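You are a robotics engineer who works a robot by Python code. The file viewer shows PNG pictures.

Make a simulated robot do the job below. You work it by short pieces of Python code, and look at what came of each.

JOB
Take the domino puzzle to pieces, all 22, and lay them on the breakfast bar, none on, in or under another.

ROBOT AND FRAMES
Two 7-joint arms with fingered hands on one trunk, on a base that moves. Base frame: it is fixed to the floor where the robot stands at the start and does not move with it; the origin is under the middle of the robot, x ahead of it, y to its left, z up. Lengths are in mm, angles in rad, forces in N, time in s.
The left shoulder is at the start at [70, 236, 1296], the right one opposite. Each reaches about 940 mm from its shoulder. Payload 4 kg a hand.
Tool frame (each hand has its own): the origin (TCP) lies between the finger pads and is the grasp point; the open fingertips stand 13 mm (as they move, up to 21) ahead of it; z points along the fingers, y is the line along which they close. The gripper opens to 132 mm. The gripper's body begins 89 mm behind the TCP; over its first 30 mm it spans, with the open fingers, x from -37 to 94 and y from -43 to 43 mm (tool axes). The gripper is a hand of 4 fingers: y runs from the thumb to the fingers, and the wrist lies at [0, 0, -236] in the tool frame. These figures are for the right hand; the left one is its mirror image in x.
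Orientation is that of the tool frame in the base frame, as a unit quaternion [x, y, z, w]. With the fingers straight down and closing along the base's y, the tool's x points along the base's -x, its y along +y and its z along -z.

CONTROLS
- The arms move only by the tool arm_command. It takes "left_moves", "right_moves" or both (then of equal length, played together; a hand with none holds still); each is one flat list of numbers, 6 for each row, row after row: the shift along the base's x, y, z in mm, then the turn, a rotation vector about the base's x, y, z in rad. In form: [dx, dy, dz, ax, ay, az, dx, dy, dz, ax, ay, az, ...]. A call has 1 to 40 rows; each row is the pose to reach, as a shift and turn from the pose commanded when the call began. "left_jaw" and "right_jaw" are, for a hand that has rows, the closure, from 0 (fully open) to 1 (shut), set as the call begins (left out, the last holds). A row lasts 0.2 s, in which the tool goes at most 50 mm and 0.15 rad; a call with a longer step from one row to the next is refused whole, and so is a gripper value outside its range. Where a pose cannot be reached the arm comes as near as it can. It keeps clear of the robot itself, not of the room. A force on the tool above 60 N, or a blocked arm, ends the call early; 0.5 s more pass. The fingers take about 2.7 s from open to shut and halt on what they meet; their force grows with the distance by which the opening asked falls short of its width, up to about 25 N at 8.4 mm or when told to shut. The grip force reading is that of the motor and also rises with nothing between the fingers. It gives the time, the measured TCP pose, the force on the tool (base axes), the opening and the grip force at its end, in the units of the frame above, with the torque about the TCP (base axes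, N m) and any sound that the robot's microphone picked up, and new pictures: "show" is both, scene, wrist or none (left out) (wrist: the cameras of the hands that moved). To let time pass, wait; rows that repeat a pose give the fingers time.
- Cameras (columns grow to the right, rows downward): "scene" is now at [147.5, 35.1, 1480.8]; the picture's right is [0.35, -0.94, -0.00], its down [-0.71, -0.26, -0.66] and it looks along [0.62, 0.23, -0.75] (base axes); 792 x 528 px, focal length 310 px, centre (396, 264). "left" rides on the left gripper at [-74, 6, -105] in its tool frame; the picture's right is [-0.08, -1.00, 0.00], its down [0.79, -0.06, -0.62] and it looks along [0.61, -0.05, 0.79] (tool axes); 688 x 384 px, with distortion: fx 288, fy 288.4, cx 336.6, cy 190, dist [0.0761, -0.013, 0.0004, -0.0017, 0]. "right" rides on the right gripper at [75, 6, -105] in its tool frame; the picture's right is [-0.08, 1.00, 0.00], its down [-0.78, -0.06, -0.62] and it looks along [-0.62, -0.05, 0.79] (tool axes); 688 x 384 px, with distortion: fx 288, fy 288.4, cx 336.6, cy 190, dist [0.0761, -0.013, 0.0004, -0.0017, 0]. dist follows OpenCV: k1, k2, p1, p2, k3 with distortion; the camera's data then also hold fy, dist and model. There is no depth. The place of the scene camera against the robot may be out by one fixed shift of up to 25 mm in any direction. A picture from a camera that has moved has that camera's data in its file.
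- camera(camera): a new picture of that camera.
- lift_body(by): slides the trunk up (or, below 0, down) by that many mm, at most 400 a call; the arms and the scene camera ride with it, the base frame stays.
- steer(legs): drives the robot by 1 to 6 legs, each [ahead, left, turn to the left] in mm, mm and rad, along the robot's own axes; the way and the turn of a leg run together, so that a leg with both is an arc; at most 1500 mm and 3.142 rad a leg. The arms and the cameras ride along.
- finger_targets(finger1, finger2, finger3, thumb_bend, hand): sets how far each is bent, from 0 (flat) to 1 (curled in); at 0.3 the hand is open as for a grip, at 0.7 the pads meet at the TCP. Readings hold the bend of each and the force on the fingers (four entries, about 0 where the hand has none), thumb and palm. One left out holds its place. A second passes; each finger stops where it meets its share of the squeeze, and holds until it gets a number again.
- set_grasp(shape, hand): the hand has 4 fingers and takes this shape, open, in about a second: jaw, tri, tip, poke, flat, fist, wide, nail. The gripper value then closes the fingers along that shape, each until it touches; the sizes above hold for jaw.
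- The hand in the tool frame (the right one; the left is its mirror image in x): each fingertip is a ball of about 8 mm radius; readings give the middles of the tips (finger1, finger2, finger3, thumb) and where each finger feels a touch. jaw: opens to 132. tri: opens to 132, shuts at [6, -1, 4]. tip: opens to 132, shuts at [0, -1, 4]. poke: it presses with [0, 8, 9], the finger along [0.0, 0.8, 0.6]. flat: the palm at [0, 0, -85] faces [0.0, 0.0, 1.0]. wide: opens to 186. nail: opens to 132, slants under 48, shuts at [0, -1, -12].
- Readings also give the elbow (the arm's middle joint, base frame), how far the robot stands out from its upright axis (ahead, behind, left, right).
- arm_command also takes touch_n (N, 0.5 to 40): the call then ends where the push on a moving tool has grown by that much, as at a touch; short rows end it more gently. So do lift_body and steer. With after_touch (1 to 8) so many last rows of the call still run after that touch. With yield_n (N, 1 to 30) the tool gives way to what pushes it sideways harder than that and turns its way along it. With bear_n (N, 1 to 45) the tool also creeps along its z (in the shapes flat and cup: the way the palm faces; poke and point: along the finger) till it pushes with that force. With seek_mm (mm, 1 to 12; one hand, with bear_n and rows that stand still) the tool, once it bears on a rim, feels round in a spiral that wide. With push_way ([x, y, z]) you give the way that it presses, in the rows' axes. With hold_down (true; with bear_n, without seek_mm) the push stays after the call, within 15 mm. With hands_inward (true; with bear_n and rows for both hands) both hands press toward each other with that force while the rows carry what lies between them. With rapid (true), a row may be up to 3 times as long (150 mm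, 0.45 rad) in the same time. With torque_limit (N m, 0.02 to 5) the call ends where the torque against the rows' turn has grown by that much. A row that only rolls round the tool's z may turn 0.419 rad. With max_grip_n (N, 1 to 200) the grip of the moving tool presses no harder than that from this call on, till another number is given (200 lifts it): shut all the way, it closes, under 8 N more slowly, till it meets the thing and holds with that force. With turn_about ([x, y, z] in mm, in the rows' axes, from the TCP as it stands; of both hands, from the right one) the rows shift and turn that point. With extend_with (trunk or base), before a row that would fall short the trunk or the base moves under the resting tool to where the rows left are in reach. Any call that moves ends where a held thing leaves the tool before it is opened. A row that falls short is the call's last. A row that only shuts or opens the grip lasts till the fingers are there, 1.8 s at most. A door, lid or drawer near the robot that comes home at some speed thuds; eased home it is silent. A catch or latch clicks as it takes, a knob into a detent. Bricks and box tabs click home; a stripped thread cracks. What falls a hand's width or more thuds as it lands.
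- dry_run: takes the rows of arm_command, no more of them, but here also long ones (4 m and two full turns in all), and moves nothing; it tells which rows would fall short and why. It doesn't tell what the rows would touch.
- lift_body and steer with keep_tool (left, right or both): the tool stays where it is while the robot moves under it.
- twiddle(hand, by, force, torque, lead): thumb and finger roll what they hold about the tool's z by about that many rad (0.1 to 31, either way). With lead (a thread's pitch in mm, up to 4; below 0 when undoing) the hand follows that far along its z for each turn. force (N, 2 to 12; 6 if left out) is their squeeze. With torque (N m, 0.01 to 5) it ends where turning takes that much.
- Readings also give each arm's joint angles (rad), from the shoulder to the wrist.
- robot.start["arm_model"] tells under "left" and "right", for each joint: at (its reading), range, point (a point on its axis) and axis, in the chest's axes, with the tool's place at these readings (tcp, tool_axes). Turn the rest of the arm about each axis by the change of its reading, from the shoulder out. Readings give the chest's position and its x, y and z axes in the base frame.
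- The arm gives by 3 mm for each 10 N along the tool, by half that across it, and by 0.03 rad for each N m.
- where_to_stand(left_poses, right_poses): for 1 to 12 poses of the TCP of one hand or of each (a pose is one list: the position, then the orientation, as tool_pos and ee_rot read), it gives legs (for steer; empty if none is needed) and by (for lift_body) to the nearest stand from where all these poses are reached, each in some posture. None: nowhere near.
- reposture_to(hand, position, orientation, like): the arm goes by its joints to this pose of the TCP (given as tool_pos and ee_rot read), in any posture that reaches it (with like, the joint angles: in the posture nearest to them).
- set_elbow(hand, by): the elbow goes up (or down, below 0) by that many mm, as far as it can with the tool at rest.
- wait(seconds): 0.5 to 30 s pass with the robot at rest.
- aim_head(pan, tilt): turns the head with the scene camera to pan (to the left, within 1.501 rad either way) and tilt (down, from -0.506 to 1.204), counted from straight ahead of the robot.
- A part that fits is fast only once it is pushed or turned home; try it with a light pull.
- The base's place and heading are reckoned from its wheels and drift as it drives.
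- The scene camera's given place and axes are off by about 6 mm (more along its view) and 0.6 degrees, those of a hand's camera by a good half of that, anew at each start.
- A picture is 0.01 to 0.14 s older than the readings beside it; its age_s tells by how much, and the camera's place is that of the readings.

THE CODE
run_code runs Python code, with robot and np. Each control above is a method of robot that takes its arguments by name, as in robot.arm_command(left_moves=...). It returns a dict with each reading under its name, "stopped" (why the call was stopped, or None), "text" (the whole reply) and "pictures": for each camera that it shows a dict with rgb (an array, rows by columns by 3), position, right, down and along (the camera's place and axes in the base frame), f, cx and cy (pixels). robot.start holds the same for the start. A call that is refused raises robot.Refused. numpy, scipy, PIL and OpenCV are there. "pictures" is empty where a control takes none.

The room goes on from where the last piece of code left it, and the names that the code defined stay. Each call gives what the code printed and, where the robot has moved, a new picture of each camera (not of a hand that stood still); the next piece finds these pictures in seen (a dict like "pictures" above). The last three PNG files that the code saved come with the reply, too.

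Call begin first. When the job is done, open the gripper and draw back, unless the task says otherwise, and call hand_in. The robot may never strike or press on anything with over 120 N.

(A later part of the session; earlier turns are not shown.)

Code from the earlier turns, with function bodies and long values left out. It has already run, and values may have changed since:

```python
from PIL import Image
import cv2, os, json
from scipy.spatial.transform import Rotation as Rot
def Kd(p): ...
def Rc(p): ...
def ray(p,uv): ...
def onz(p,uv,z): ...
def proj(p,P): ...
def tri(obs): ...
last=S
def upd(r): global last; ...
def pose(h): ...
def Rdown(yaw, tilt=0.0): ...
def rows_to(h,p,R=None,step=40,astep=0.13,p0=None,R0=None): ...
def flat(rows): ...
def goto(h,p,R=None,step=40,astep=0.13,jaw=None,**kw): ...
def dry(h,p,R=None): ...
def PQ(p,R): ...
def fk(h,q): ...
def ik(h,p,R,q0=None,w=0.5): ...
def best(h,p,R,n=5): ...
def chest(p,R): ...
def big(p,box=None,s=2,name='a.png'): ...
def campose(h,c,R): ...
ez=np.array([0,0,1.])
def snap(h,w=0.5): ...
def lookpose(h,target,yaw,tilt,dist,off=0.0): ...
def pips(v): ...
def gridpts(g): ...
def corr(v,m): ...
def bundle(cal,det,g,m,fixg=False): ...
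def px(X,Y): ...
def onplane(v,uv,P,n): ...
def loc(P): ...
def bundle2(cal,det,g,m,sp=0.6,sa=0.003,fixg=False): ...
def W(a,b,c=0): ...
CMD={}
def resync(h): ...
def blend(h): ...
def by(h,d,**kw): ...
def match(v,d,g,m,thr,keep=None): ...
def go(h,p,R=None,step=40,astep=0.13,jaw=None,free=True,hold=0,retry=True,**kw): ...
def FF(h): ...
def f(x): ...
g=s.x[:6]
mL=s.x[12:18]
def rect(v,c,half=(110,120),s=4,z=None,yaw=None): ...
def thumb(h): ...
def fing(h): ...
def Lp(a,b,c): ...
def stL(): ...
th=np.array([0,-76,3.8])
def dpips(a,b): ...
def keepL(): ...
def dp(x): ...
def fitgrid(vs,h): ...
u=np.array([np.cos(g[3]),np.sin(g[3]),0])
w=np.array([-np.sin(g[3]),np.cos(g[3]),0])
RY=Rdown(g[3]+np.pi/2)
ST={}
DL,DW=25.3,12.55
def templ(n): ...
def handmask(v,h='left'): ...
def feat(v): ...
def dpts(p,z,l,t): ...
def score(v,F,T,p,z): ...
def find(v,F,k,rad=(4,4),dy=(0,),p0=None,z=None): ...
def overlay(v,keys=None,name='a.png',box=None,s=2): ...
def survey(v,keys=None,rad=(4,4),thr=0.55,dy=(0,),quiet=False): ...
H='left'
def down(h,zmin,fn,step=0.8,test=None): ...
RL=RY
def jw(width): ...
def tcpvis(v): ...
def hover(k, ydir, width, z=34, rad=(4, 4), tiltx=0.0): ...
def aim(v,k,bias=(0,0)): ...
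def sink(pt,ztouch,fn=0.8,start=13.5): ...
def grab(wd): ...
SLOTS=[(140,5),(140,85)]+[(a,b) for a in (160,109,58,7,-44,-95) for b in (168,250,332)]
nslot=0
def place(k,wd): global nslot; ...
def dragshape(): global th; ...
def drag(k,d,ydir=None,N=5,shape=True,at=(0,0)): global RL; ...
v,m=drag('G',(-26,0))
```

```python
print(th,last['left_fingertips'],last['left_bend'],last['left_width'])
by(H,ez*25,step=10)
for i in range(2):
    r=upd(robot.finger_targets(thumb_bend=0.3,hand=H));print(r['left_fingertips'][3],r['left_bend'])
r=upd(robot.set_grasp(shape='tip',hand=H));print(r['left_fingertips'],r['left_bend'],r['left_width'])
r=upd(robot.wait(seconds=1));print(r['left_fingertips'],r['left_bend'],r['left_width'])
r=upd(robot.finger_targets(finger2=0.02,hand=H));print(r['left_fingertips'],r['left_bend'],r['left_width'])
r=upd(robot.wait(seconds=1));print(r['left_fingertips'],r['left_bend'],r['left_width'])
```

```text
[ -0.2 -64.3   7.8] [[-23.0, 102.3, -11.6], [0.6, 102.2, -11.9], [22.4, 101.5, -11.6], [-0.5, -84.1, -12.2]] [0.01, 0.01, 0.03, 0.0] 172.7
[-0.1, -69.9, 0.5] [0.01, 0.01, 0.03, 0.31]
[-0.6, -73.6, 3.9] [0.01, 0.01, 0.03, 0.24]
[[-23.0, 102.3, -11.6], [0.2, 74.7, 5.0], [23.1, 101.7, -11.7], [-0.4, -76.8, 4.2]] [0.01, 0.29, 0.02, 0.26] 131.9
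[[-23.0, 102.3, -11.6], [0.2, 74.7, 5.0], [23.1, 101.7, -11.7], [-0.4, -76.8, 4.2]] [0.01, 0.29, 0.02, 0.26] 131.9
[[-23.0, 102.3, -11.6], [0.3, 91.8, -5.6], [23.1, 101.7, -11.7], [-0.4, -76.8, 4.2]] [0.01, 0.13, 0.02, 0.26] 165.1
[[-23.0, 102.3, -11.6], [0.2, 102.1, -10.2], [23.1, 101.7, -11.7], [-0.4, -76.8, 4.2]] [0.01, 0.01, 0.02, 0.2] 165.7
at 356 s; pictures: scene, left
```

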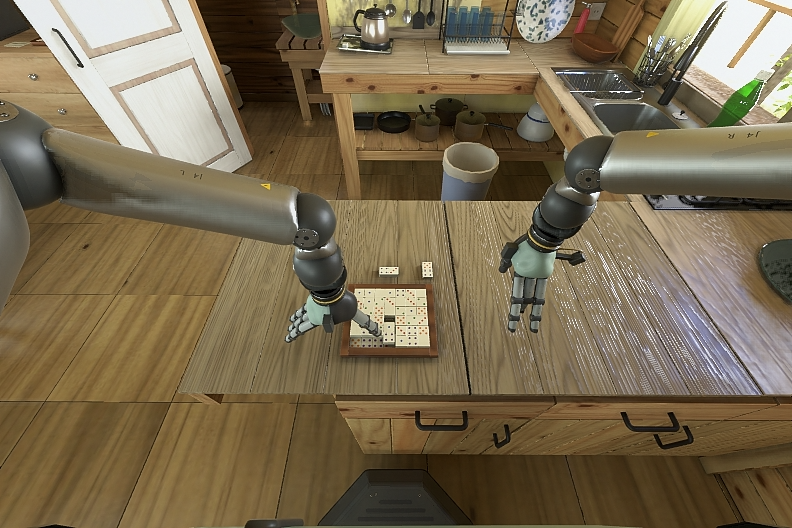

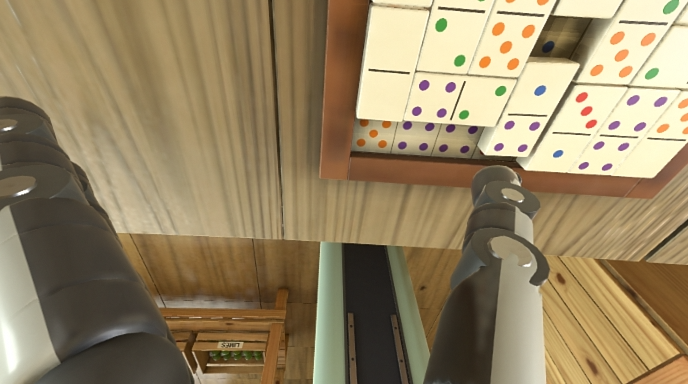

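```python
v=corr(snap(H,0),mL);F=feat(v);q,sc=find(v,F,'F',(12,2),p0=ST['F']['p']+[-14,0,0]);print(q,sc,ST['F']['p']);Fhome=ST['F']['p'].copy();ST['F']['p']=q
th=np.array([0,-76.3,4.0])
def drag(k,d,ydir=None,N=4.5,at=(0,0),lean=0.06):
    global RL
    d=np.array(d,float);p=ST[k]['p'].copy()
    if ydir is None:ydir=np.pi/2 if abs(d[0])>abs(d[1]) else np.pi
    RL=Rdown(g[3]+ydir-np.pi/2)*Rot.from_rotvec([-lean,0,0])
    if loc(CMD[H][0])[2]<36:by(H,ez*(44-loc(CMD[H][0])[2]),step=12)
    a,b=p[0]+at[0],p[1]+at[1]
    go(H,Lp(a,b,36),RL,step=30,jaw=0)
    go(H,Lp(a,b,22),RL,step=8,jaw=0)
    for i in range(3):
        if np.linalg.norm(np.array(last[H+'_fingertips'][3])-th)<3:break
        upd(robot.wait(seconds=0.7))
    else: print('thumb odd',last[H+'_fingertips']);return None,None
    v=corr(snap(H,0),mL);F=feat(v);q,sc=find(v,F,k,(4,4))
    if sc>0.6:
        t=loc(tcpvis(v)+v['tR'].apply(th));c=loc(CMD[H][0]+RL.apply(th))
        e=np.clip((q[:2]-p[:2])-(t[:2]-c[:2]),-4,4)*0.7;a+=e[0];b+=e[1];p=q
    go(H,Lp(a,b,11),RL,step=4,free=False)
    for i in range(10):
        if FF(H)[4]>1:break
        by(H,[0,0,-0.9],free=False)
    else: print('no touch',FF(H));by(H,ez*25,step=8);return None,None
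    z0=loc(CMD[H][0]+RL.apply(th))[2]
    if FF(H)[4]<3: r=by(H,[0,0,-0.8],free=False)
    p0=pose(H)[0]
    r=by(H,d[0]*u+d[1]*w,step=2.5,bear_n=N,free=False)
    print('drag',k,'touch z',round(z0,1),'moved',loc(pose(H)[0]-p0+g[:3]).round(1),r[H+'_wrist_force'],FF(H),r.get(H+'_touch'),r[H+'_fingertips'][3])
    resync(H);by(H,ez*22,step=7,free=False);resync(H)
    v=corr(snap(H,0),mL);F=feat(v)
    q,sc=find(v,F,k,(abs(d[0])/2+4,abs(d[1])/2+4),(-0.15,0,0.15),p0=p+np.r_[d/2,0])
    print('  domino moved',((q-p)*[1,1,57.3]).round(1),round(sc,2))
    if sc>0.55:ST[k]['p']=q
    return v,q[:2]-p[:2]
def overlay(v,keys=None,name='a.png',box=None,s=2):
    im=cv2.resize(np.ascontiguousarray(v['rgb']),None,fx=s,fy=s,interpolation=cv2.INTER_CUBIC)
    for k in keys or ST:
        P=dpts(ST[k]['p'],ST[k]['z'],np.array([-1,1,1,-1,0])*DL,np.array([-1,-1,1,1,0])*DW)
        dd=P-v['position']
        if ((dd@v['along'])/np.linalg.norm(dd,axis=1)).min()<0.5:continue
        q=((proj(v,P)+.5)*s-.5)
        cv2.polylines(im,[np.round(q[:4]*8).astype(np.int32)],True,(255,0,255),1,cv2.LINE_AA,3)
        cv2.putText(im,k,(int(q[4,0])-5,int(q[4,1])+5),0,0.55,(0,0,0),2)
    if box:im=im[int(box[1]*s):int(box[3]*s),int(box[0]*s):int(box[2]*s)]
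    Image.fromarray(im).save(name)
upd(robot.set_grasp(shape='tip',hand=H))
v,m=drag('F',(Fhome[0]-q[0]+1,0))
```

```text
[-42.07410289  -0.79353227   0.01242796] 0.8601442062047701 [-23.38594166  -2.92168331  -0.01453832]
drag F touch z 7.4 moved [20.5 -1.1  0.3] [0.1, -0.6, 4.5] [0.0, 0.0, 0.0, 0.0, 4.8, 0.1] [None, None, None, [0.1, -75.9, 10.7]] [0.3, -75.1, 4.4]
  domino moved [18.5  1.7 -0.8] 0.59
at 366 s; pictures: scene, left
```

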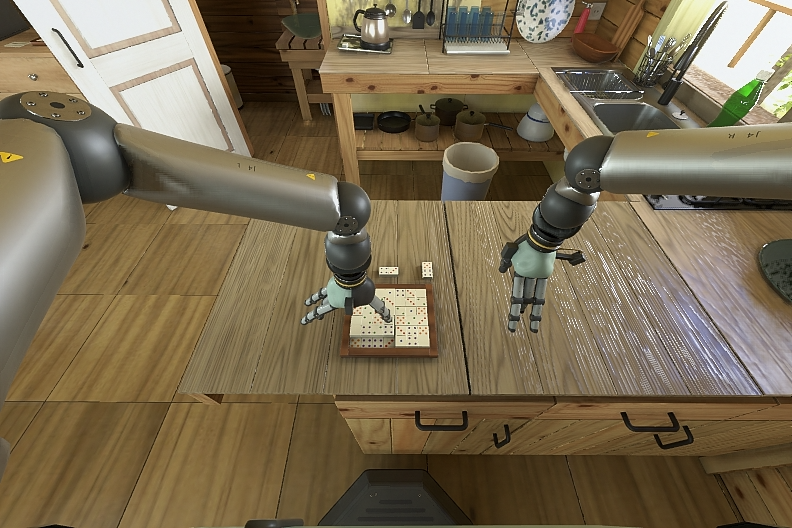

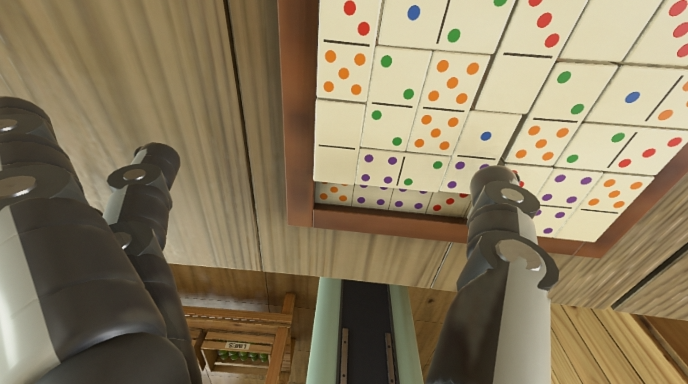

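```python
def gaps(k,ydir):
    # free run from the domino's two faces along +-ydir, in a strip 18 mm wide
    p=ST[k]['p'];d=np.array([np.cos(ydir),np.sin(ydir)]);n=np.array([-d[1],d[0]])
    half=DL if abs(np.cos(p[2]-ydir))>0.7 else DW;out=[]
    for s in (1,-1):
        gp=60;who=None
        for t in np.arange(0.5,60,0.5):
            P=p[:2]+s*d*(half+t)+np.outer([-9,0,9],n)
            if (abs(P[:,0]-TC[0])>77.5).any() or (abs(P[:,1]-TC[1])>90.3).any():who='rim'
            for j,o in ST.items():
                if j==k or not o['tray']:continue
                e=P-o['p'][:2];c,sn=np.cos(o['p'][2]),np.sin(o['p'][2])
                if ((abs(e@[c,sn])<DL)&(abs(e@[-sn,c])<DW)).any():who=j
            if who:gp=t;break
        out.append((float(gp),who))
    return out,2*half
TC=np.array([1.2,-1.7])
def pick(k,ydir,rad=(6,6),tiltx=0.0,grip=5):
    p=ST[k]['p'];ydir=ydir+((p[2]-ydir+np.pi/4)%(np.pi/2)-np.pi/4)
    gp,wd=gaps(k,ydir)
    v,sc=hover(k,ydir,wd+7.5,rad=rad,tiltx=tiltx)
    if sc<0.6:print('poor fit');return None
    F=feat(v)
    p=ST[k]['p'];y2=ydir+((p[2]-ydir+np.pi/4)%(np.pi/2)-np.pi/4)
    gp,wd=gaps(k,y2);print('gaps finger/thumb',gp)
    if min(gp[0][0]+3*(gp[0][1]=='rim'),gp[1][0]+2*(gp[1][1]=='rim'))<22:print('too tight');return None
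    pt,dz=aim(v,k)
    R=Rdown(g[3]+y2-np.pi/2)*Rot.from_rotvec([tiltx,0,0])
    go(H,np.r_[pt[:2],g[2]+24],R,step=4,free=False)
    v=corr(snap(H,0),mL);q,sc=find(v,feat(v),k,(2,2))
    if sc>0.6:
        ST[k]['p']=q;pt2,dz=aim(v,k);pt=pt+0.7*(pt2-pt)
    z=sink(pt,2.5)
    if z>5:print('too high');by(H,ez*25,step=6);return None
    r=by(H,[0,0,0.5],jaw=jw(wd-11),max_grip_n=grip,hold=6,free=False)
    print('grip',r[H+'_width'],FF(H),r[H+'_fingertips'])
    r=by(H,ez*9,step=2.5,free=False)
    if r['stopped'] or min(FF(H)[1],FF(H)[4])<1:print('LOST?',FF(H),r[H+'_width']);return None
    r=by(H,ez*32,step=8)
    ok=min(FF(H)[1],FF(H)[4])>1 and r[H+'_width']>wd-7
    print('lifted',ok,r[H+'_width'],FF(H),r.get(H+'_touch'))
    return wd if ok else None
v,m=drag('G',(-25.5,0))
wd=pick('G',np.pi/2)
```

```text
drag G touch z 6.5 moved [-25.3  -1.9  -1.5] [0.9, 0.4, 3.6] [0.1, 0.1, 0.0, 0.0, 4.5, 0.0] [None, None, None, [0.3, -76.4, 11.0]] [0.3, -75.6, 3.4]
  domino moved [-24.7   0.9   0.6] 0.73
hover G ([0.6, 0.4, 0.0], 0.88) w 57.9 tcp [-61.4  36.   32.8] [-61.5  36.1  34.2] cmd [-61.3  37.2  34. ]
gaps finger/thumb [(25.5, 'rim'), (30.5, 'C')]
sank to 4.0 [-62.5  40.    3.3] [0.1, 0.9, 0.0, 0.1, 0.0, 0.1] [None, [0.7, 38.5, 15.0], None, None]
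grip 45.9 [0.1, 3.6, 0.0, 0.0, 5.0, 0.1] [[-22.8, 82.6, 2.0], [-0.4, 30.0, 5.1], [23.5, 84.8, 0.2], [-0.1, -34.4, 4.3]]
lifted True 45.6 [0.0, 4.3, 0.0, 0.0, 4.3, 0.1] [None, [0.1, 23.6, 4.8], None, [-0.2, -25.3, 4.1]]
at 390 s; pictures: scene, left
```

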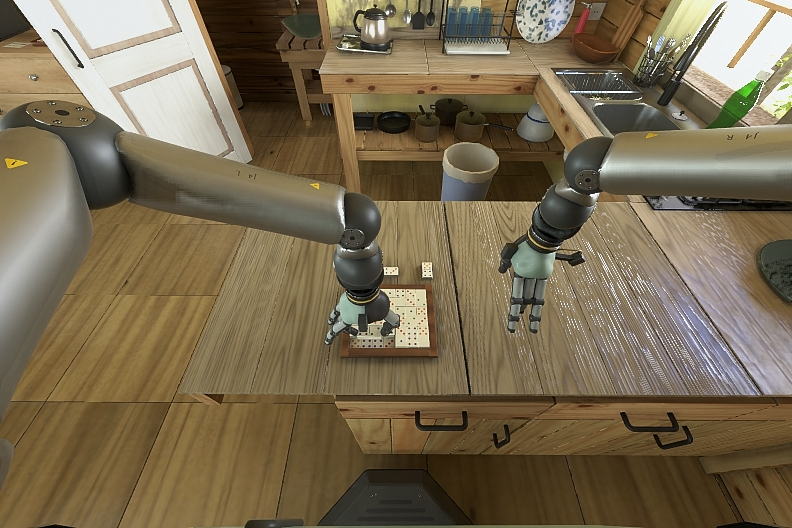

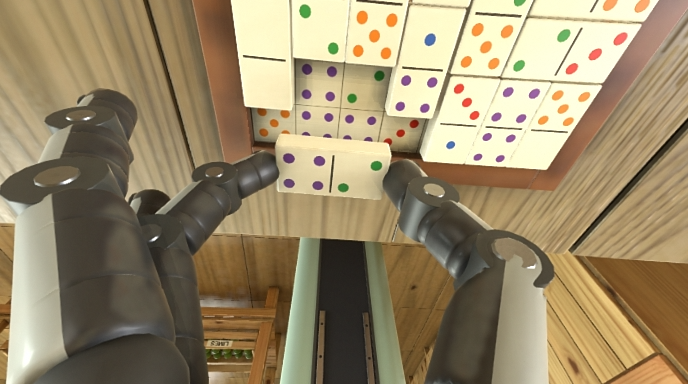

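```python
v=place('G',wd)
v,m=drag('L',(-26,0))
wd=pick('L',np.pi)
```

```text
set at [139.9  84.9  -5.9] [-0.7, -0.2, 2.3] [0.0, 5.8, 0.0, 0.0, 6.3, 0.1]
placed G [143.54  85.37   1.56] 0.87
drag L touch z 8.3 moved [-24.3   0.8  -1.8] [0.0, 0.7, 4.0] [0.0, 0.1, 0.0, 0.0, 4.0, 0.0] [None, None, None, [-0.4, -75.5, 10.9]] [0.3, -75.3, 3.6]
  domino moved [-25.7   1.8   0.2] 0.66
hover L ([-1.5, -0.2, 0.3], 0.85) w 58.3 tcp [-23.   51.5  34.2] [-22.6  50.4  33.8] cmd [-23.3  51.1  33.9]
gaps finger/thumb [(26.0, 'rim'), (27.5, 'S')]
sank to 2.0 [-26.7  49.5   3.4] [0.1, 1.8, 0.1, 0.0, 0.0, 0.1] [None, [-0.9, 37.2, 14.2], None, None]
grip 46.2 [0.0, 6.3, 0.1, 0.0, 5.4, 0.0] [[-23.5, 87.5, -1.0], [-0.1, 31.1, 5.0], [23.5, 88.4, -1.3], [0.0, -31.9, 2.2]]
lifted True 45.9 [0.0, 4.5, 0.0, 0.0, 4.5, 0.0] [None, [0.2, 24.6, 5.3], None, [-0.2, -25.5, 3.4]]
at 427 s; pictures: scene, left
```

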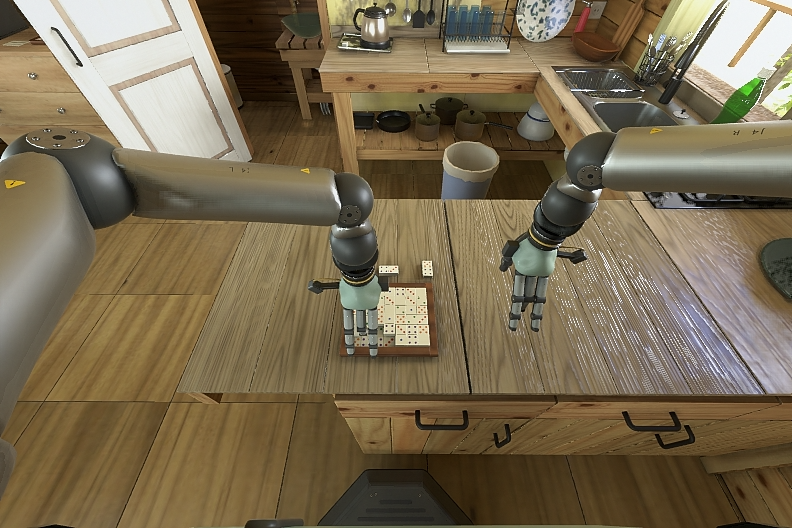

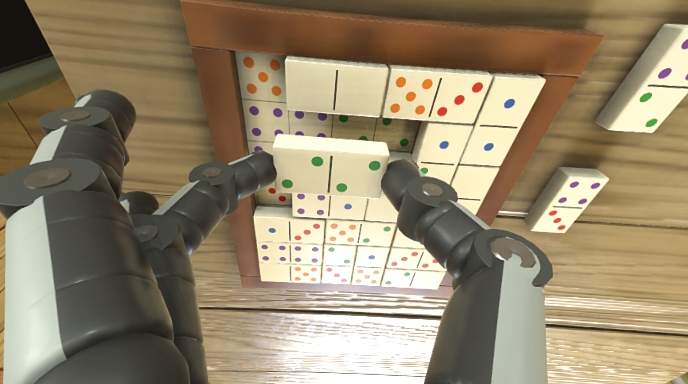

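```python
def do(k,d,ydir,dy=None,**kw):
    if d is not None:
        v,m=drag(k,d,dy)
        if v is None:return False
    wd=pick(k,ydir,**kw)
    if wd is None:return False
    return place(k,wd) is not False
v=place('L',wd)
print(do('K',(-26,0),np.pi))
```

```text
set at [160.6 169.4  -5.5] [-0.2, 0.7, 2.3] [0.0, 5.1, 0.1, 0.1, 6.5, 0.1]
placed L [162.82 168.35   4.71] 0.91
drag K touch z 6.5 moved [-24.6   0.2  -1.5] [1.1, -0.3, 4.2] [0.0, 0.0, 0.0, 0.1, 4.2, 0.0] [None, None, None, [0.2, -75.9, 10.8]] [0.1, -76.2, 3.3]
  domino moved [-25.7  -0.    0.2] 0.68
hover K ([1.0, 0.6, 0.1], 0.89) w 57.9 tcp [-23.5  24.8  35.2] [-24.7  24.8  34.6] cmd [-24.8  24.4  34.1]
gaps finger/thumb [(27.5, 'rim'), (26.5, 'S')]
sank to 3.0 [-27.4  26.    3.2] [0.1, 1.3, 0.1, 0.0, 0.0, 0.0] [None, [0.9, 37.4, 13.8], None, None]
grip 45.9 [0.0, 4.7, 0.0, 0.0, 4.7, 0.0] [[-23.0, 84.4, 1.4], [-0.8, 30.6, 4.5], [23.6, 88.8, -1.2], [0.2, -32.8, 4.0]]
lifted True 45.9 [0.0, 4.6, 0.1, 0.1, 4.8, 0.1] [None, [0.1, 25.2, 5.0], None, [-0.3, -24.1, 4.4]]
set at [159.1 250.9  -5.5] [-0.9, 1.5, 5.0] [0.1, 7.0, 0.0, 0.0, 7.2, 0.0]
placed K [162.98 248.71   4.71] 0.9
True
at 480 s; pictures: scene, left
```

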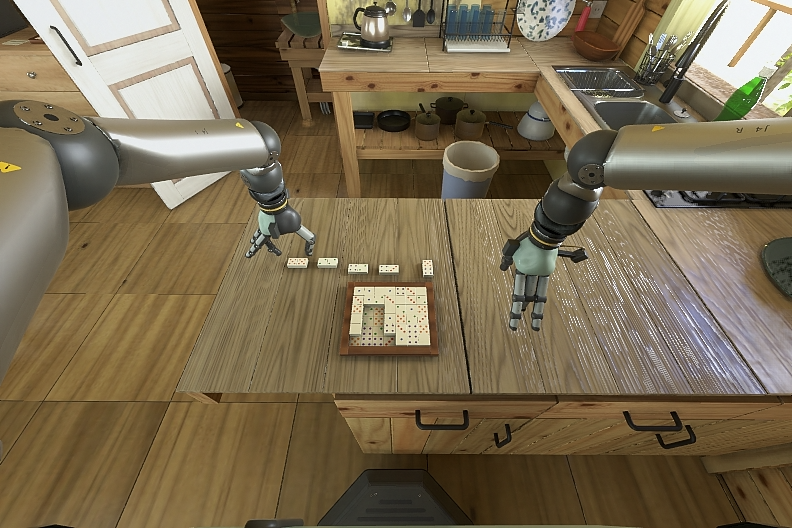

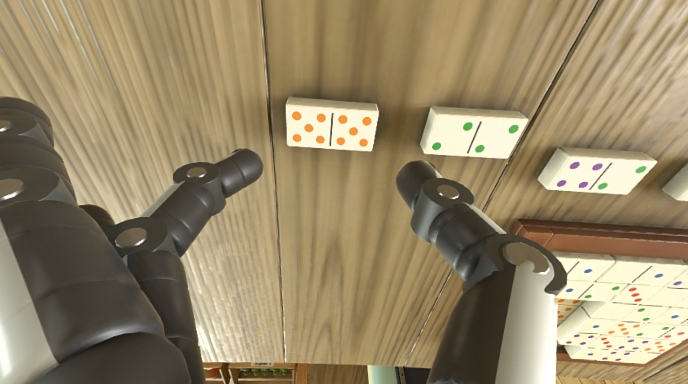

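```python
ok=do('F',(0,28),np.pi);print(ok)
if ok:
    v,m=drag('H',(0,-30))
    v,sc=hover('H',np.pi,58,rad=(6,6));overlay(v,box=(150,20,540,300))
```

```text
drag F touch z 7.4 moved [ 0.2 27.3 -1.4] [-0.3, -1.8, 5.8] [0.1, 0.0, 0.0, 0.1, 4.7, 0.0] [None, None, None, [-0.2, -76.0, 10.6]] [-0.1, -76.3, 3.2]
  domino moved [-1.5 27.  -0.7] 0.8
hover F ([-0.7, -0.1, -0.5], 0.87) w 59.3 tcp [-25.1  24.6  35.2] [-25.6  24.2  34. ] cmd [-24.9  24.8  34. ]
gaps finger/thumb [(26.0, 'rim'), (27.5, 'S')]
sank to 1.0 [-26.7  24.8   2. ] [0.0, 2.3, 0.0, 0.0, 0.0, 0.0] [None, [-1.4, 37.8, 13.8], None, None]
grip 45.9 [0.1, 6.4, 0.0, 0.0, 4.6, 0.1] [[-23.3, 91.9, -3.0], [0.1, 31.8, 4.6], [22.6, 91.1, -2.9], [-0.1, -31.9, 4.7]]
lifted True 45.9 [0.1, 4.8, 0.0, 0.1, 4.7, 0.0] [None, [0.5, 25.6, 5.3], None, [0.8, -24.1, 3.9]]
set at [158.8 333.9  -5.2] [0.8, 1.5, 2.6] [0.1, 6.7, 0.0, 0.0, 5.3, 0.1]
placed F [161.14 333.24   4.71] 0.9
True
drag H touch z 6.5 moved [ -0.9 -29.6   0.1] [-1.1, 1.1, 4.6] [0.1, 0.1, 0.0, 0.0, 4.6, 0.1] [None, None, None, [0.1, -75.9, 10.8]] [-1.0, -76.0, 3.5]
  domino moved [ -0.3 -27.1  -1.3] 0.63
hover H ([1.0, -4.8, 0.1], 0.78) w 58.7 tcp [-23.6  48.4  34.9] [-24.5  49.9  33.5] cmd [-25.   49.9  33.9]
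at 538 s; pictures: scene, left, a.png
```

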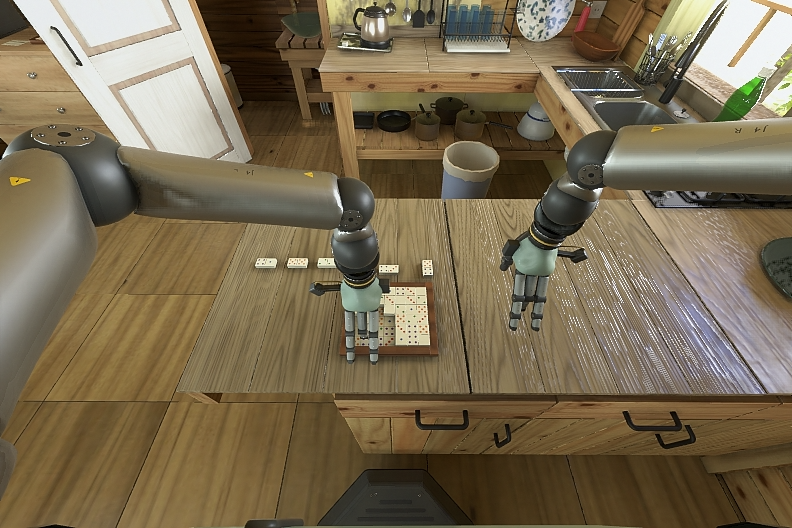

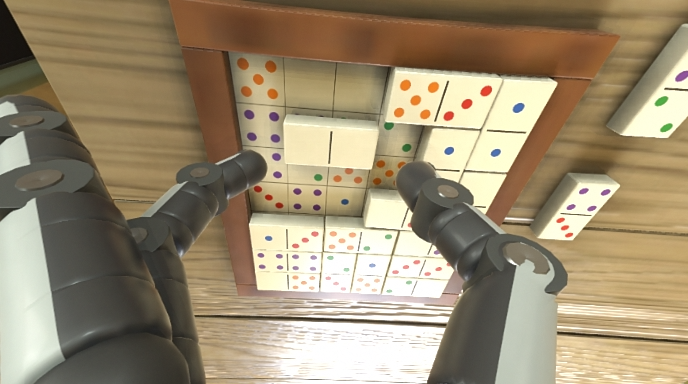

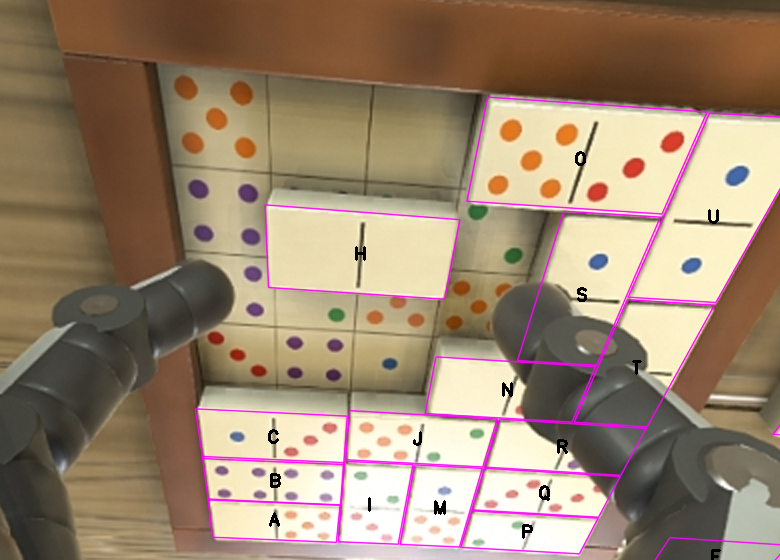

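```python
ok=do('H',None,np.pi);print(ok)
if ok: ok=do('O',(-45,-4),np.pi);print(ok)
```

```text
hover H ([-2.0, 1.2, 0.0], 0.78) w 57.9 tcp [-24.7  45.1  35.2] [-25.   44.   34.9] cmd [-24.4  44.9  34.1]
gaps finger/thumb [(25.0, 'rim'), (28.5, 'S')]
sank to 2.0 [-28.3  45.8   3.7] [0.1, 1.6, 0.0, 0.1, 0.0, 0.1] [None, [1.6, 36.3, 14.2], None, None]
grip 46.6 [0.0, 5.4, 0.0, 0.0, 4.5, 0.0] [[-23.2, 82.8, 0.4], [0.8, 31.2, 4.9], [22.6, 91.0, -2.8], [1.1, -32.4, 3.8]]
lifted True 46.5 [0.0, 4.5, 0.0, 0.0, 4.4, 0.0] [None, [0.1, 24.4, 4.8], None, [-0.3, -25.2, 3.5]]
set at [109.  169.2  -4.5] [0.7, 0.6, 2.8] [0.0, 5.4, 0.1, 0.0, 6.2, 0.1]
placed H [110.82 168.81   1.57] 0.93
True
drag O touch z 7.4 moved [-46.2  -4.    0. ] [1.1, -0.9, 4.5] [0.0, 0.1, 0.1, 0.0, 3.7, 0.0] [None, None, None, [-0.1, -75.1, 10.8]] [-0.3, -75.1, 2.8]
  domino moved [-43.6  -0.5   0.8] 0.86
hover O ([-0.0, 0.5, 0.4], 0.89) w 58.0 tcp [-15.6  72.1  32.8] [-17.   72.4  34.1] cmd [-18.2  73.1  33.9]
gaps finger/thumb [(32.5, 'rim'), (47.0, 'U')]
sank to 3.0 [-22.2  72.3   3.5] [0.0, 2.2, 0.1, 0.0, 0.0, 0.0] [None, [2.2, 36.6, 14.2], None, None]
grip 46.5 [0.0, 4.2, 0.0, 0.0, 4.1, 0.1] [[-23.8, 87.7, -1.0], [-0.1, 31.7, 4.7], [23.0, 86.5, 0.0], [0.3, -32.9, 3.8]]
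lifted True 46.5 [0.0, 4.2, 0.1, 0.1, 4.3, 0.1] [None, [-0.1, 25.1, 4.8], None, [-0.2, -25.1, 3.6]]
set at [108.8 251.2  -5.3] [2.0, 0.5, 2.5] [0.0, 5.4, 0.0, 0.0, 5.4, 0.0]
placed O [110.73 251.47   4.72] 0.9
True
at 602 s; pictures: scene, left
```

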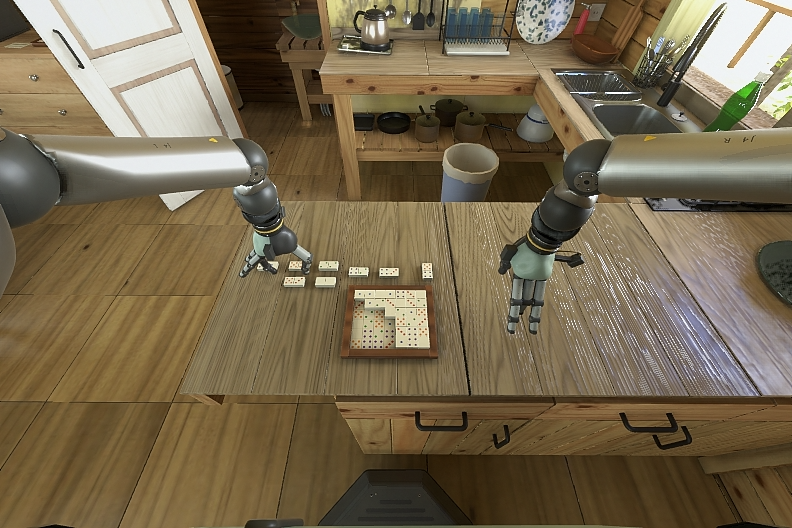

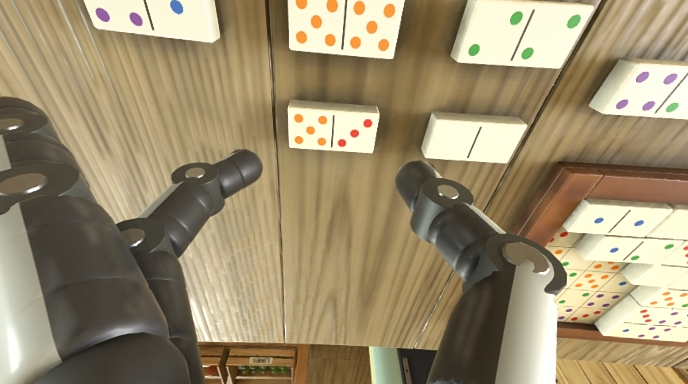

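```python
ok=do('S',(-54,0),np.pi/2);print(ok)
if ok: ok=do('N',(-44,4),np.pi);print(ok)
```

```text
drag S touch z 8.3 moved [-52.5  -0.1  -0.2] [1.4, 0.6, 4.3] [0.1, 0.0, 0.0, 0.0, 4.4, 0.0] [None, None, None, [0.2, -77.2, 10.7]] [-0.3, -76.8, 2.4]
  domino moved [-54.6   0.1   1.9] 0.53
hover S ([5.5, 0.1, -1.4], 0.26) w 58.4 tcp [41.8 35.4 34.1] [40.6 36.3 34.2] cmd [40.2 36.5 34. ]
poor fit
False
at 618 s; pictures: scene, left
```

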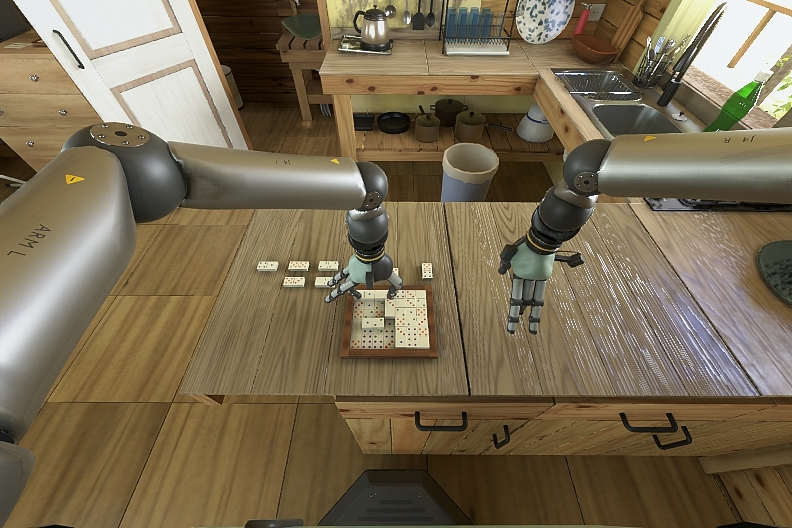

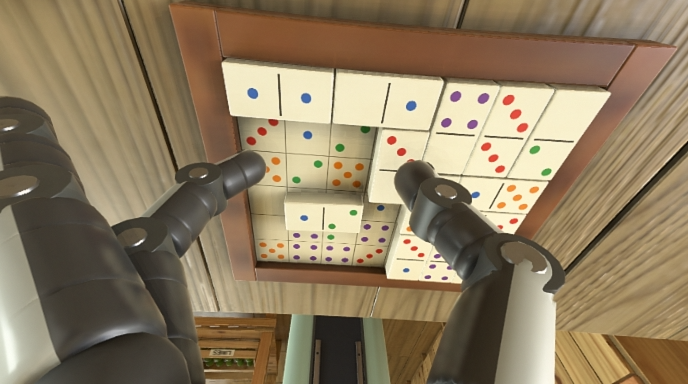

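```python
ST['S']['p']=ST['S']['p']+[-54.6,0,0]
def do(k,d,ydir,dy=None,**kw):
    if d is not None:
        p=ST[k]['p'].copy()
        v,m=drag(k,d,dy)
        if v is None:return False
        if np.linalg.norm(ST[k]['p'][:2]-p[:2]-d)>8:ST[k]['p']=p+np.r_[d,0];print('using commanded shift')
    wd=pick(k,ydir,**kw)
    if wd is None:return False
    return place(k,wd) is not False
ok=do('S',None,np.pi/2);print(ok)
if ok: ok=do('N',(-44,4),np.pi);print(ok)
```

```text
hover S ([-0.1, 0.3, 1.1], 0.92) w 58.4 tcp [-12.9  36.4  34.9] [-14.7  36.2  33.9] cmd [-14.6  36.5  34. ]
gaps finger/thumb [(26.5, 'rim'), (26.5, 'J')]
sank to 2.0 [-14.9  38.7   2.8] [0.0, 3.9, 0.1, 0.0, 0.3, 0.0] [None, [-0.1, 37.8, 14.5], None, [-1.3, -44.2, 14.1]]
grip 46.0 [0.0, 6.0, 0.0, 0.0, 5.7, 0.0] [[-23.1, 91.0, -3.4], [0.0, 31.6, 5.5], [23.0, 89.7, -3.1], [-0.2, -31.8, 3.8]]
lifted True 46.0 [0.0, 4.5, 0.0, 0.0, 4.7, 0.0] [None, [0.4, 25.5, 4.6], None, [-0.2, -24.4, 3.9]]
set at [108.3 332.5  -4.1] [0.6, 0.2, 2.5] [0.1, 6.7, 0.0, 0.0, 5.3, 0.0]
placed S [110.56 332.47   1.58] 0.88
True
drag N touch z 7.4 moved [-42.3   3.3  -1. ] [0.4, 0.7, 3.5] [0.0, 0.0, 0.1, 0.1, 4.6, 0.0] [None, None, None, [-0.2, -77.4, 10.7]] [0.2, -75.3, 2.6]
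  domino moved [-43.1   3.   -2.4] 0.59
hover N ([1.1, 0.7, 2.1], 0.83) w 58.5 tcp [-12.9  -0.2  35.2] [-13.4   0.5  34.5] cmd [-15.4   1.1  34.1]
gaps finger/thumb [(36.0, 'rim'), (43.0, 'T')]
sank to 3.0 [-16.7   2.7   1.4] [0.0, 2.4, 0.0, 0.0, 0.3, 0.1] [None, [-0.6, 36.5, 14.4], None, [-2.2, -43.9, 14.1]]
grip 47.3 [0.0, 4.5, 0.0, 0.1, 5.3, 0.0] [[-23.4, 87.5, -1.7], [-1.0, 29.5, 5.4], [22.6, 88.5, -1.2], [0.0, -33.2, 2.7]]
lifted True 46.7 [0.1, 4.1, 0.1, 0.0, 4.3, 0.0] [None, [-0.1, 25.8, 5.1], None, [0.1, -24.4, 3.0]]
set at [ 58.8 168.5  -5.1] [1.6, -0.7, 5.2] [0.1, 6.3, 0.0, 0.0, 7.8, 0.0]
placed N [ 59.71 167.15   4.71] 0.9
True
at 686 s; pictures: scene, left
```

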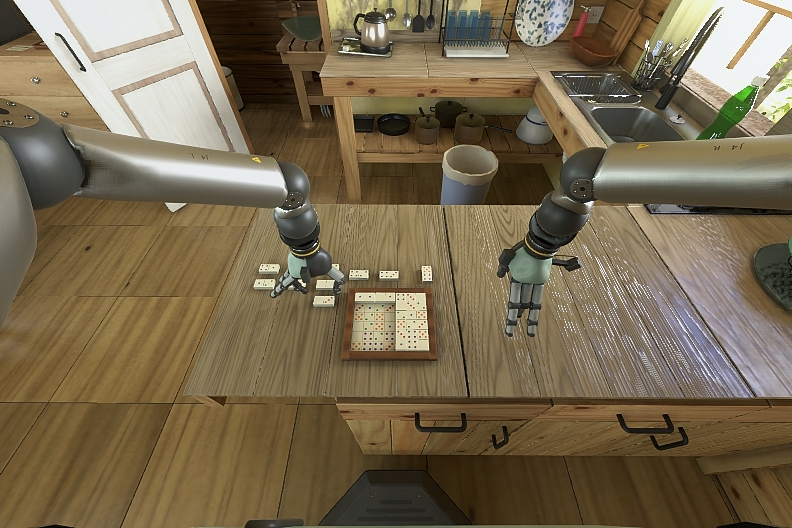

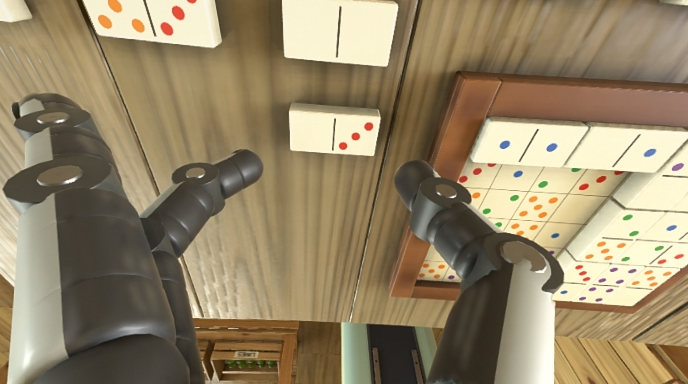

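```python
def drag(k,d,ydir=None,N=4.5,via=None,lean=0.06):
    global RL
    d=np.array(d,float);p=ST[k]['p'].copy()
    if ydir is None:ydir=np.pi/2 if abs(d[0])>abs(d[1]) else np.pi
    RL=Rdown(g[3]+ydir-np.pi/2)*Rot.from_rotvec([-lean,0,0])
    if loc(CMD[H][0])[2]<36:by(H,ez*(44-loc(CMD[H][0])[2]),step=12)
    a,b=p[0],p[1]
    go(H,Lp(a,b,36),RL,step=30,jaw=0)
    go(H,Lp(a,b,22),RL,step=8,jaw=0)
    for i in range(3):
        if np.linalg.norm(np.array(last[H+'_fingertips'][3])-th)<3:break
        upd(robot.wait(seconds=0.7))
    else: print('thumb odd',last[H+'_fingertips']);return None,None
    v=corr(snap(H,0),mL);F=feat(v);q,sc=find(v,F,k,(4,4))
    if sc>0.6:
        t=loc(tcpvis(v)+v['tR'].apply(th));c=loc(CMD[H][0]+RL.apply(th))
        e=np.clip((q[:2]-p[:2])-(t[:2]-c[:2]),-4,4)*0.7;a+=e[0];b+=e[1];p=q
    go(H,Lp(a,b,11),RL,step=4,free=False)
    for i in range(10):
        if FF(H)[4]>1:break
        by(H,[0,0,-0.9],free=False)
    else: print('no touch',FF(H));by(H,ez*25,step=8);return None,None
    if FF(H)[4]<3: r=by(H,[0,0,-0.8],free=False)
    p0=pose(H)[0];pts=[np.zeros(2)]+([np.array(via,float)] if via is not None else [])+[d];rows=[]
    for s0,s1 in zip(pts[:-1],pts[1:]):
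        n=int(np.ceil(np.linalg.norm(s1-s0)/2.5))
        for i in range(n):
            s=s0+(s1-s0)*(i+1)/n;rows.append(np.r_[s[0]*u+s[1]*w,0,0,0])
    r=upd(robot.arm_command(left_moves=flat(rows),bear_n=N))
    print('drag',k,r['stopped'],'moved',loc(pose(H)[0]-p0+g[:3]).round(1),r[H+'_wrist_force'],FF(H)[4])
    resync(H);by(H,ez*22,step=7,free=False);resync(H)
    v=corr(snap(H,0),mL);F=feat(v)
    q,sc=find(v,F,k,(8,8),(-0.3,-0.15,0,0.15,0.3),p0=p+np.r_[d,0])
    print('  domino moved',((q-p)*[1,1,57.3]).round(1),round(sc,2))
    ST[k]['p']=q if sc>0.5 else p+np.r_[d,0]
    return v,q[:2]-p[:2]
def do(k,d,ydir,dy=None,via=None,**kw):
    if d is not None:
        v,m=drag(k,d,dy,via=via)
        if v is None:return False
    wd=pick(k,ydir,**kw)
    if wd is None:return False
    return place(k,wd) is not False
ok=do('U',(-52,-26),np.pi/2,via=(-30,0));print(ok)
if ok: ok=do('T',(-36,26),np.pi/2);print(ok)
```

```text
drag U None moved [-51.8 -26.3  -1.9] [-0.2, 1.6, 4.2] 4.8
  domino moved [-54.  -27.5  -0.9] 0.43
hover U ([-1.3, 0.2, -1.5], 0.92) w 57.8 tcp [16.1 34.7 33.9] [13.7 36.3 33.9] cmd [13.8 36.3 33.9]
gaps finger/thumb [(27.0, 'rim'), (26.0, 'J')]
sank to 3.0 [12.3 39.3  3.3] [0.0, 0.6, 0.0, 0.0, 1.0, 0.0] [None, [-0.3, 38.2, 14.7], None, [-1.3, -42.8, 14.0]]
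grip 45.5 [0.0, 4.8, 0.1, 0.0, 6.9, 0.1] [[-22.7, 90.8, -3.3], [0.0, 29.5, 4.9], [22.8, 87.2, -0.7], [-0.5, -32.6, 3.6]]
lifted True 45.1 [0.0, 5.0, 0.0, 0.0, 4.9, 0.1] [None, [-0.2, 25.0, 5.5], None, [0.5, -24.8, 4.2]]
STOP stopped in row 9 (left hand): the held thing left the tool; the commanded pose is now the measured one
PLACE PROBLEM [ 58.69174433 249.85092092   7.1       ] [0.0, 0.0, 0.0, 0.0, 0.1, 0.0]
False
at 716 s; pictures: scene, left
```

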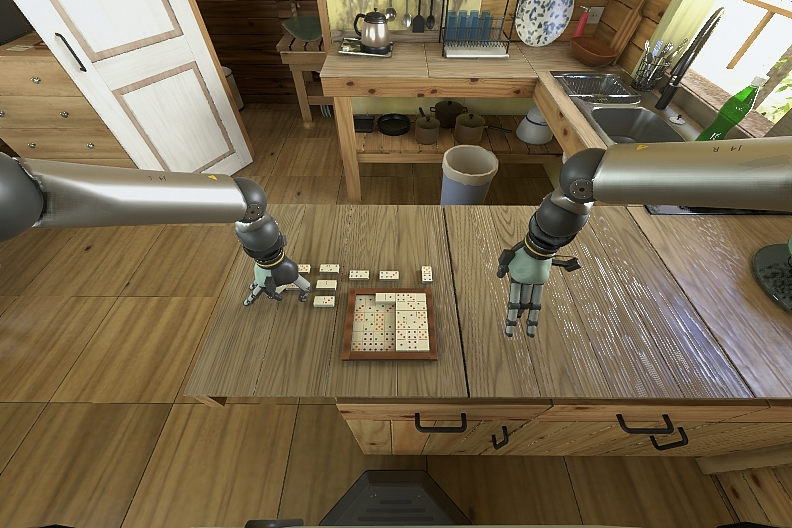

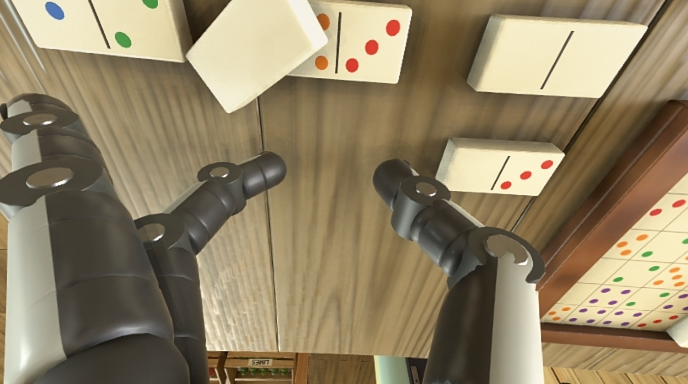

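```python
print(last['left_fingertips'])
by(H,ez*45,step=12,jaw=0.3)
R0=Rdown(g[3])
go(H,W(105,275,50),R0,step=20);va=corr(snap(H),mL)
go(H,W(100,280,50),RY,step=20);vb=corr(snap(H),mL)
go(H,W(100,300,40),Rdown(g[3]+np.pi/2,-0.4),step=20);vc=corr(snap(H),mL)
Image.fromarray(cv2.resize(np.hstack([x_['rgb'][20:280,200:480] for x_ in (va,vb,vc)]),None,fx=2,fy=2,interpolation=cv2.INTER_CUBIC)).save('a.png')
```

```text
[[-23.2, 98.0, -7.9], [-0.2, 27.5, 4.7], [22.8, 98.7, -7.4], [0.9, -28.8, 4.1]]
at 725 s; pictures: scene, left, a.png
```

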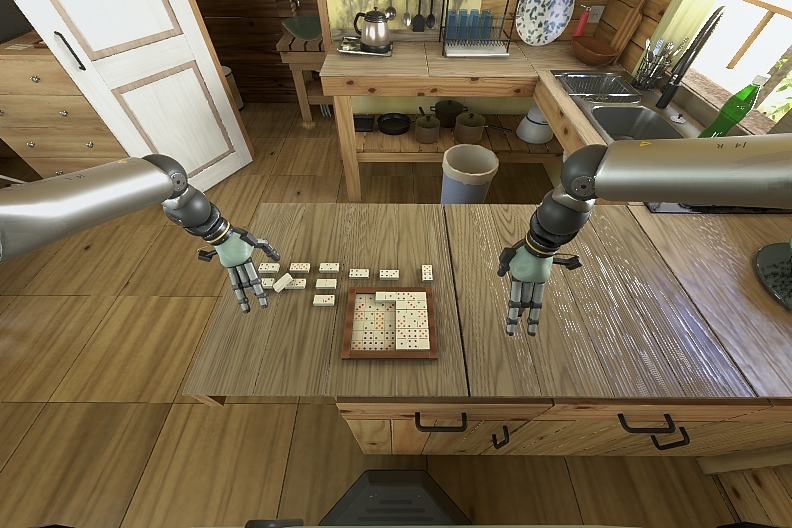

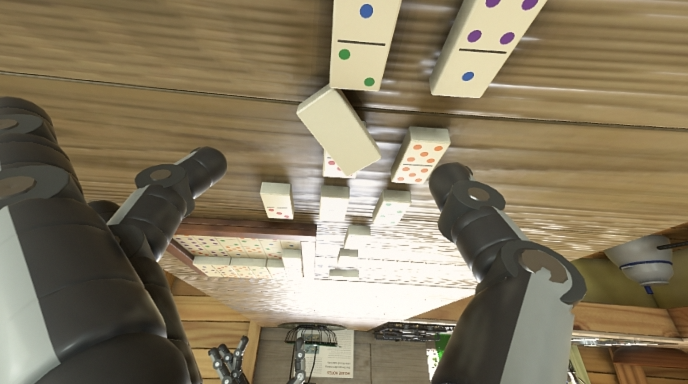

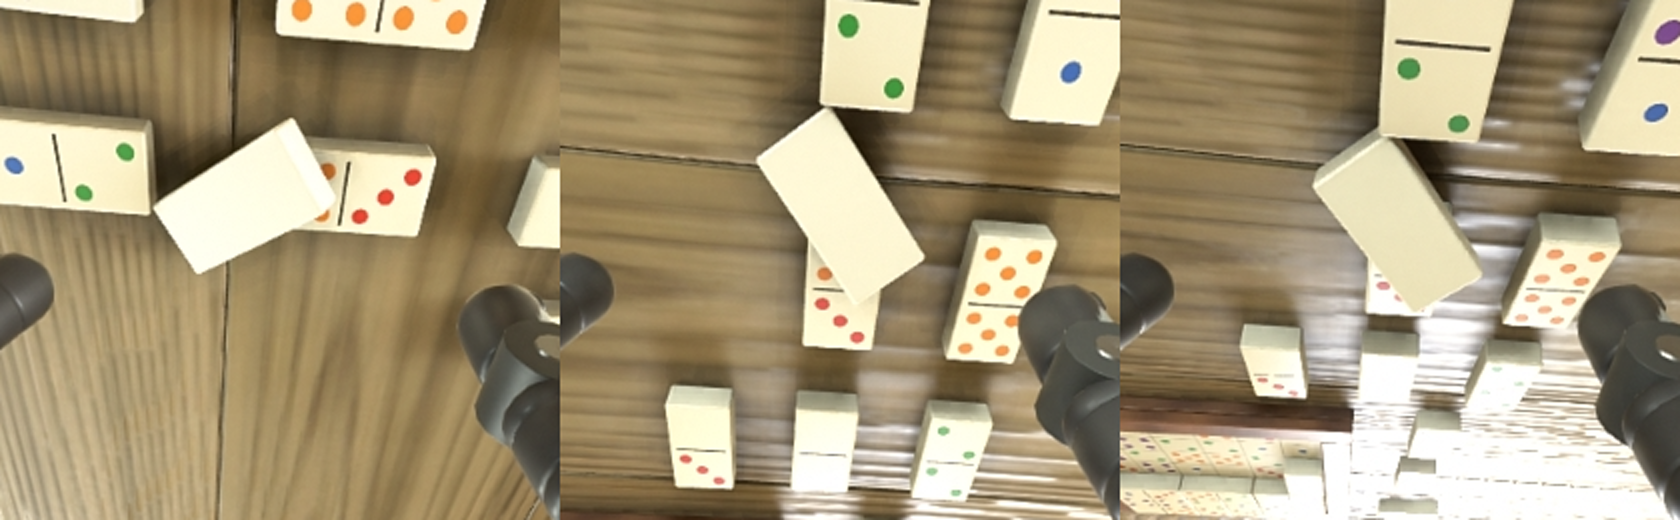

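```python
def cp(x,y,k):return (200+(x-560*k+.5)/2-.5,20+(y+.5)/2-.5)
CO=[]
for a,b,c in [((155,207),(828,108),(1384,137)),((198,273),(757,160),(1314,186)),((318,218),(858,303),(1420,311)),((275,135),(924,258),(1481,274))]:
    X,e=tri([(va,cp(*a,0)),(vb,cp(*b,1)),(vc,cp(*c,2))]);CO.append(X);print(loc(X).round(1),np.array(e).ravel())
CO=np.array(CO)
ax=(CO[2]+CO[3]-CO[0]-CO[1])/2;sd_=(CO[0]+CO[3]-CO[1]-CO[2])/2
print(np.linalg.norm(ax),np.linalg.norm(sd_));ax/=np.linalg.norm(ax);sd_-=ax*(sd_@ax);sd_/=np.linalg.norm(sd_)
nn=np.cross(ax,sd_);nn*=np.sign(nn[2]);cc=CO.mean(0)
print('centre',loc(cc).round(1),'ax',loc(ax+g[:3]).round(2),'side',loc(sd_+g[:3]).round(2),'n',loc(nn+g[:3]).round(2))
survey(va,['O','S','K'],rad=(6,6),dy=(-0.1,0,0.1));print(ST['O']['p'],ST['S']['p'])
```

```text
[100.2 305.9 -10.5] [-0.6 -0.6 -1.1  0.7  0.5 -0. ]
[ 81.8 292.3  -4.9] [-0.5 -1.1 -0.4  0.3 -0.7  0.5]
[113.2 258.8  12.2] [-0.9 -3.7 -0.5 -0.4 -2.4  1.9]
[130.9 271.6   5.4] [-0.8 -2.6 -1.4 -0.3 -0.6  1.2]
48.84108759510308 23.207430113711958
centre [106.5 282.2   0.5] ax [ 0.64 -0.69  0.34] side [ 0.77  0.58 -0.27] n [-0.01  0.43  0.9 ]
{'O': ([-0.6, -2.2, -0.1], 0.6), 'S': ([0.1, -1.1, -0.1], 0.87), 'K': ([-0.8, -0.9, -0.1], 0.89)}
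[110.11892182 249.25789432   4.71892943] [110.65513433 331.38222635   1.57569517]
at 725 s; pictures: none, as the robot has not moved
```

```python
RU=Rot.from_matrix(np.c_[ax,-sd_,-nn]);print(np.linalg.det(np.c_[ax,-sd_,-nn]))
pu=cc+ax*7-nn*4.0-RU.apply([0,-1.0,4.3])
print(dry(H,pu,RU).split('\n')[0])
go(H,pu+nn*55,RU,step=15,jaw=jw(36))
go(H,pu+nn*24,RU,step=8,hold=3)
v=corr(snap(H),mL)
im=cv2.resize(np.ascontiguousarray(v['rgb']),None,fx=3,fy=3,interpolation=cv2.INTER_CUBIC)
q=(proj(v,CO)+.5)*3-.5;cv2.polylines(im,[np.round(q).astype(np.int32)],True,(255,0,255),1)
Image.fromarray(im[120:690,630:1400]).save('a.png')
print(RU.inv().apply(pu-tcpvis(v)).round(1),last['left_width'])
```

```text
1.0000000000000002
every row is in reach
[-0.1  0.3 24.2] 35.6
at 729 s; pictures: scene, left, a.png
```

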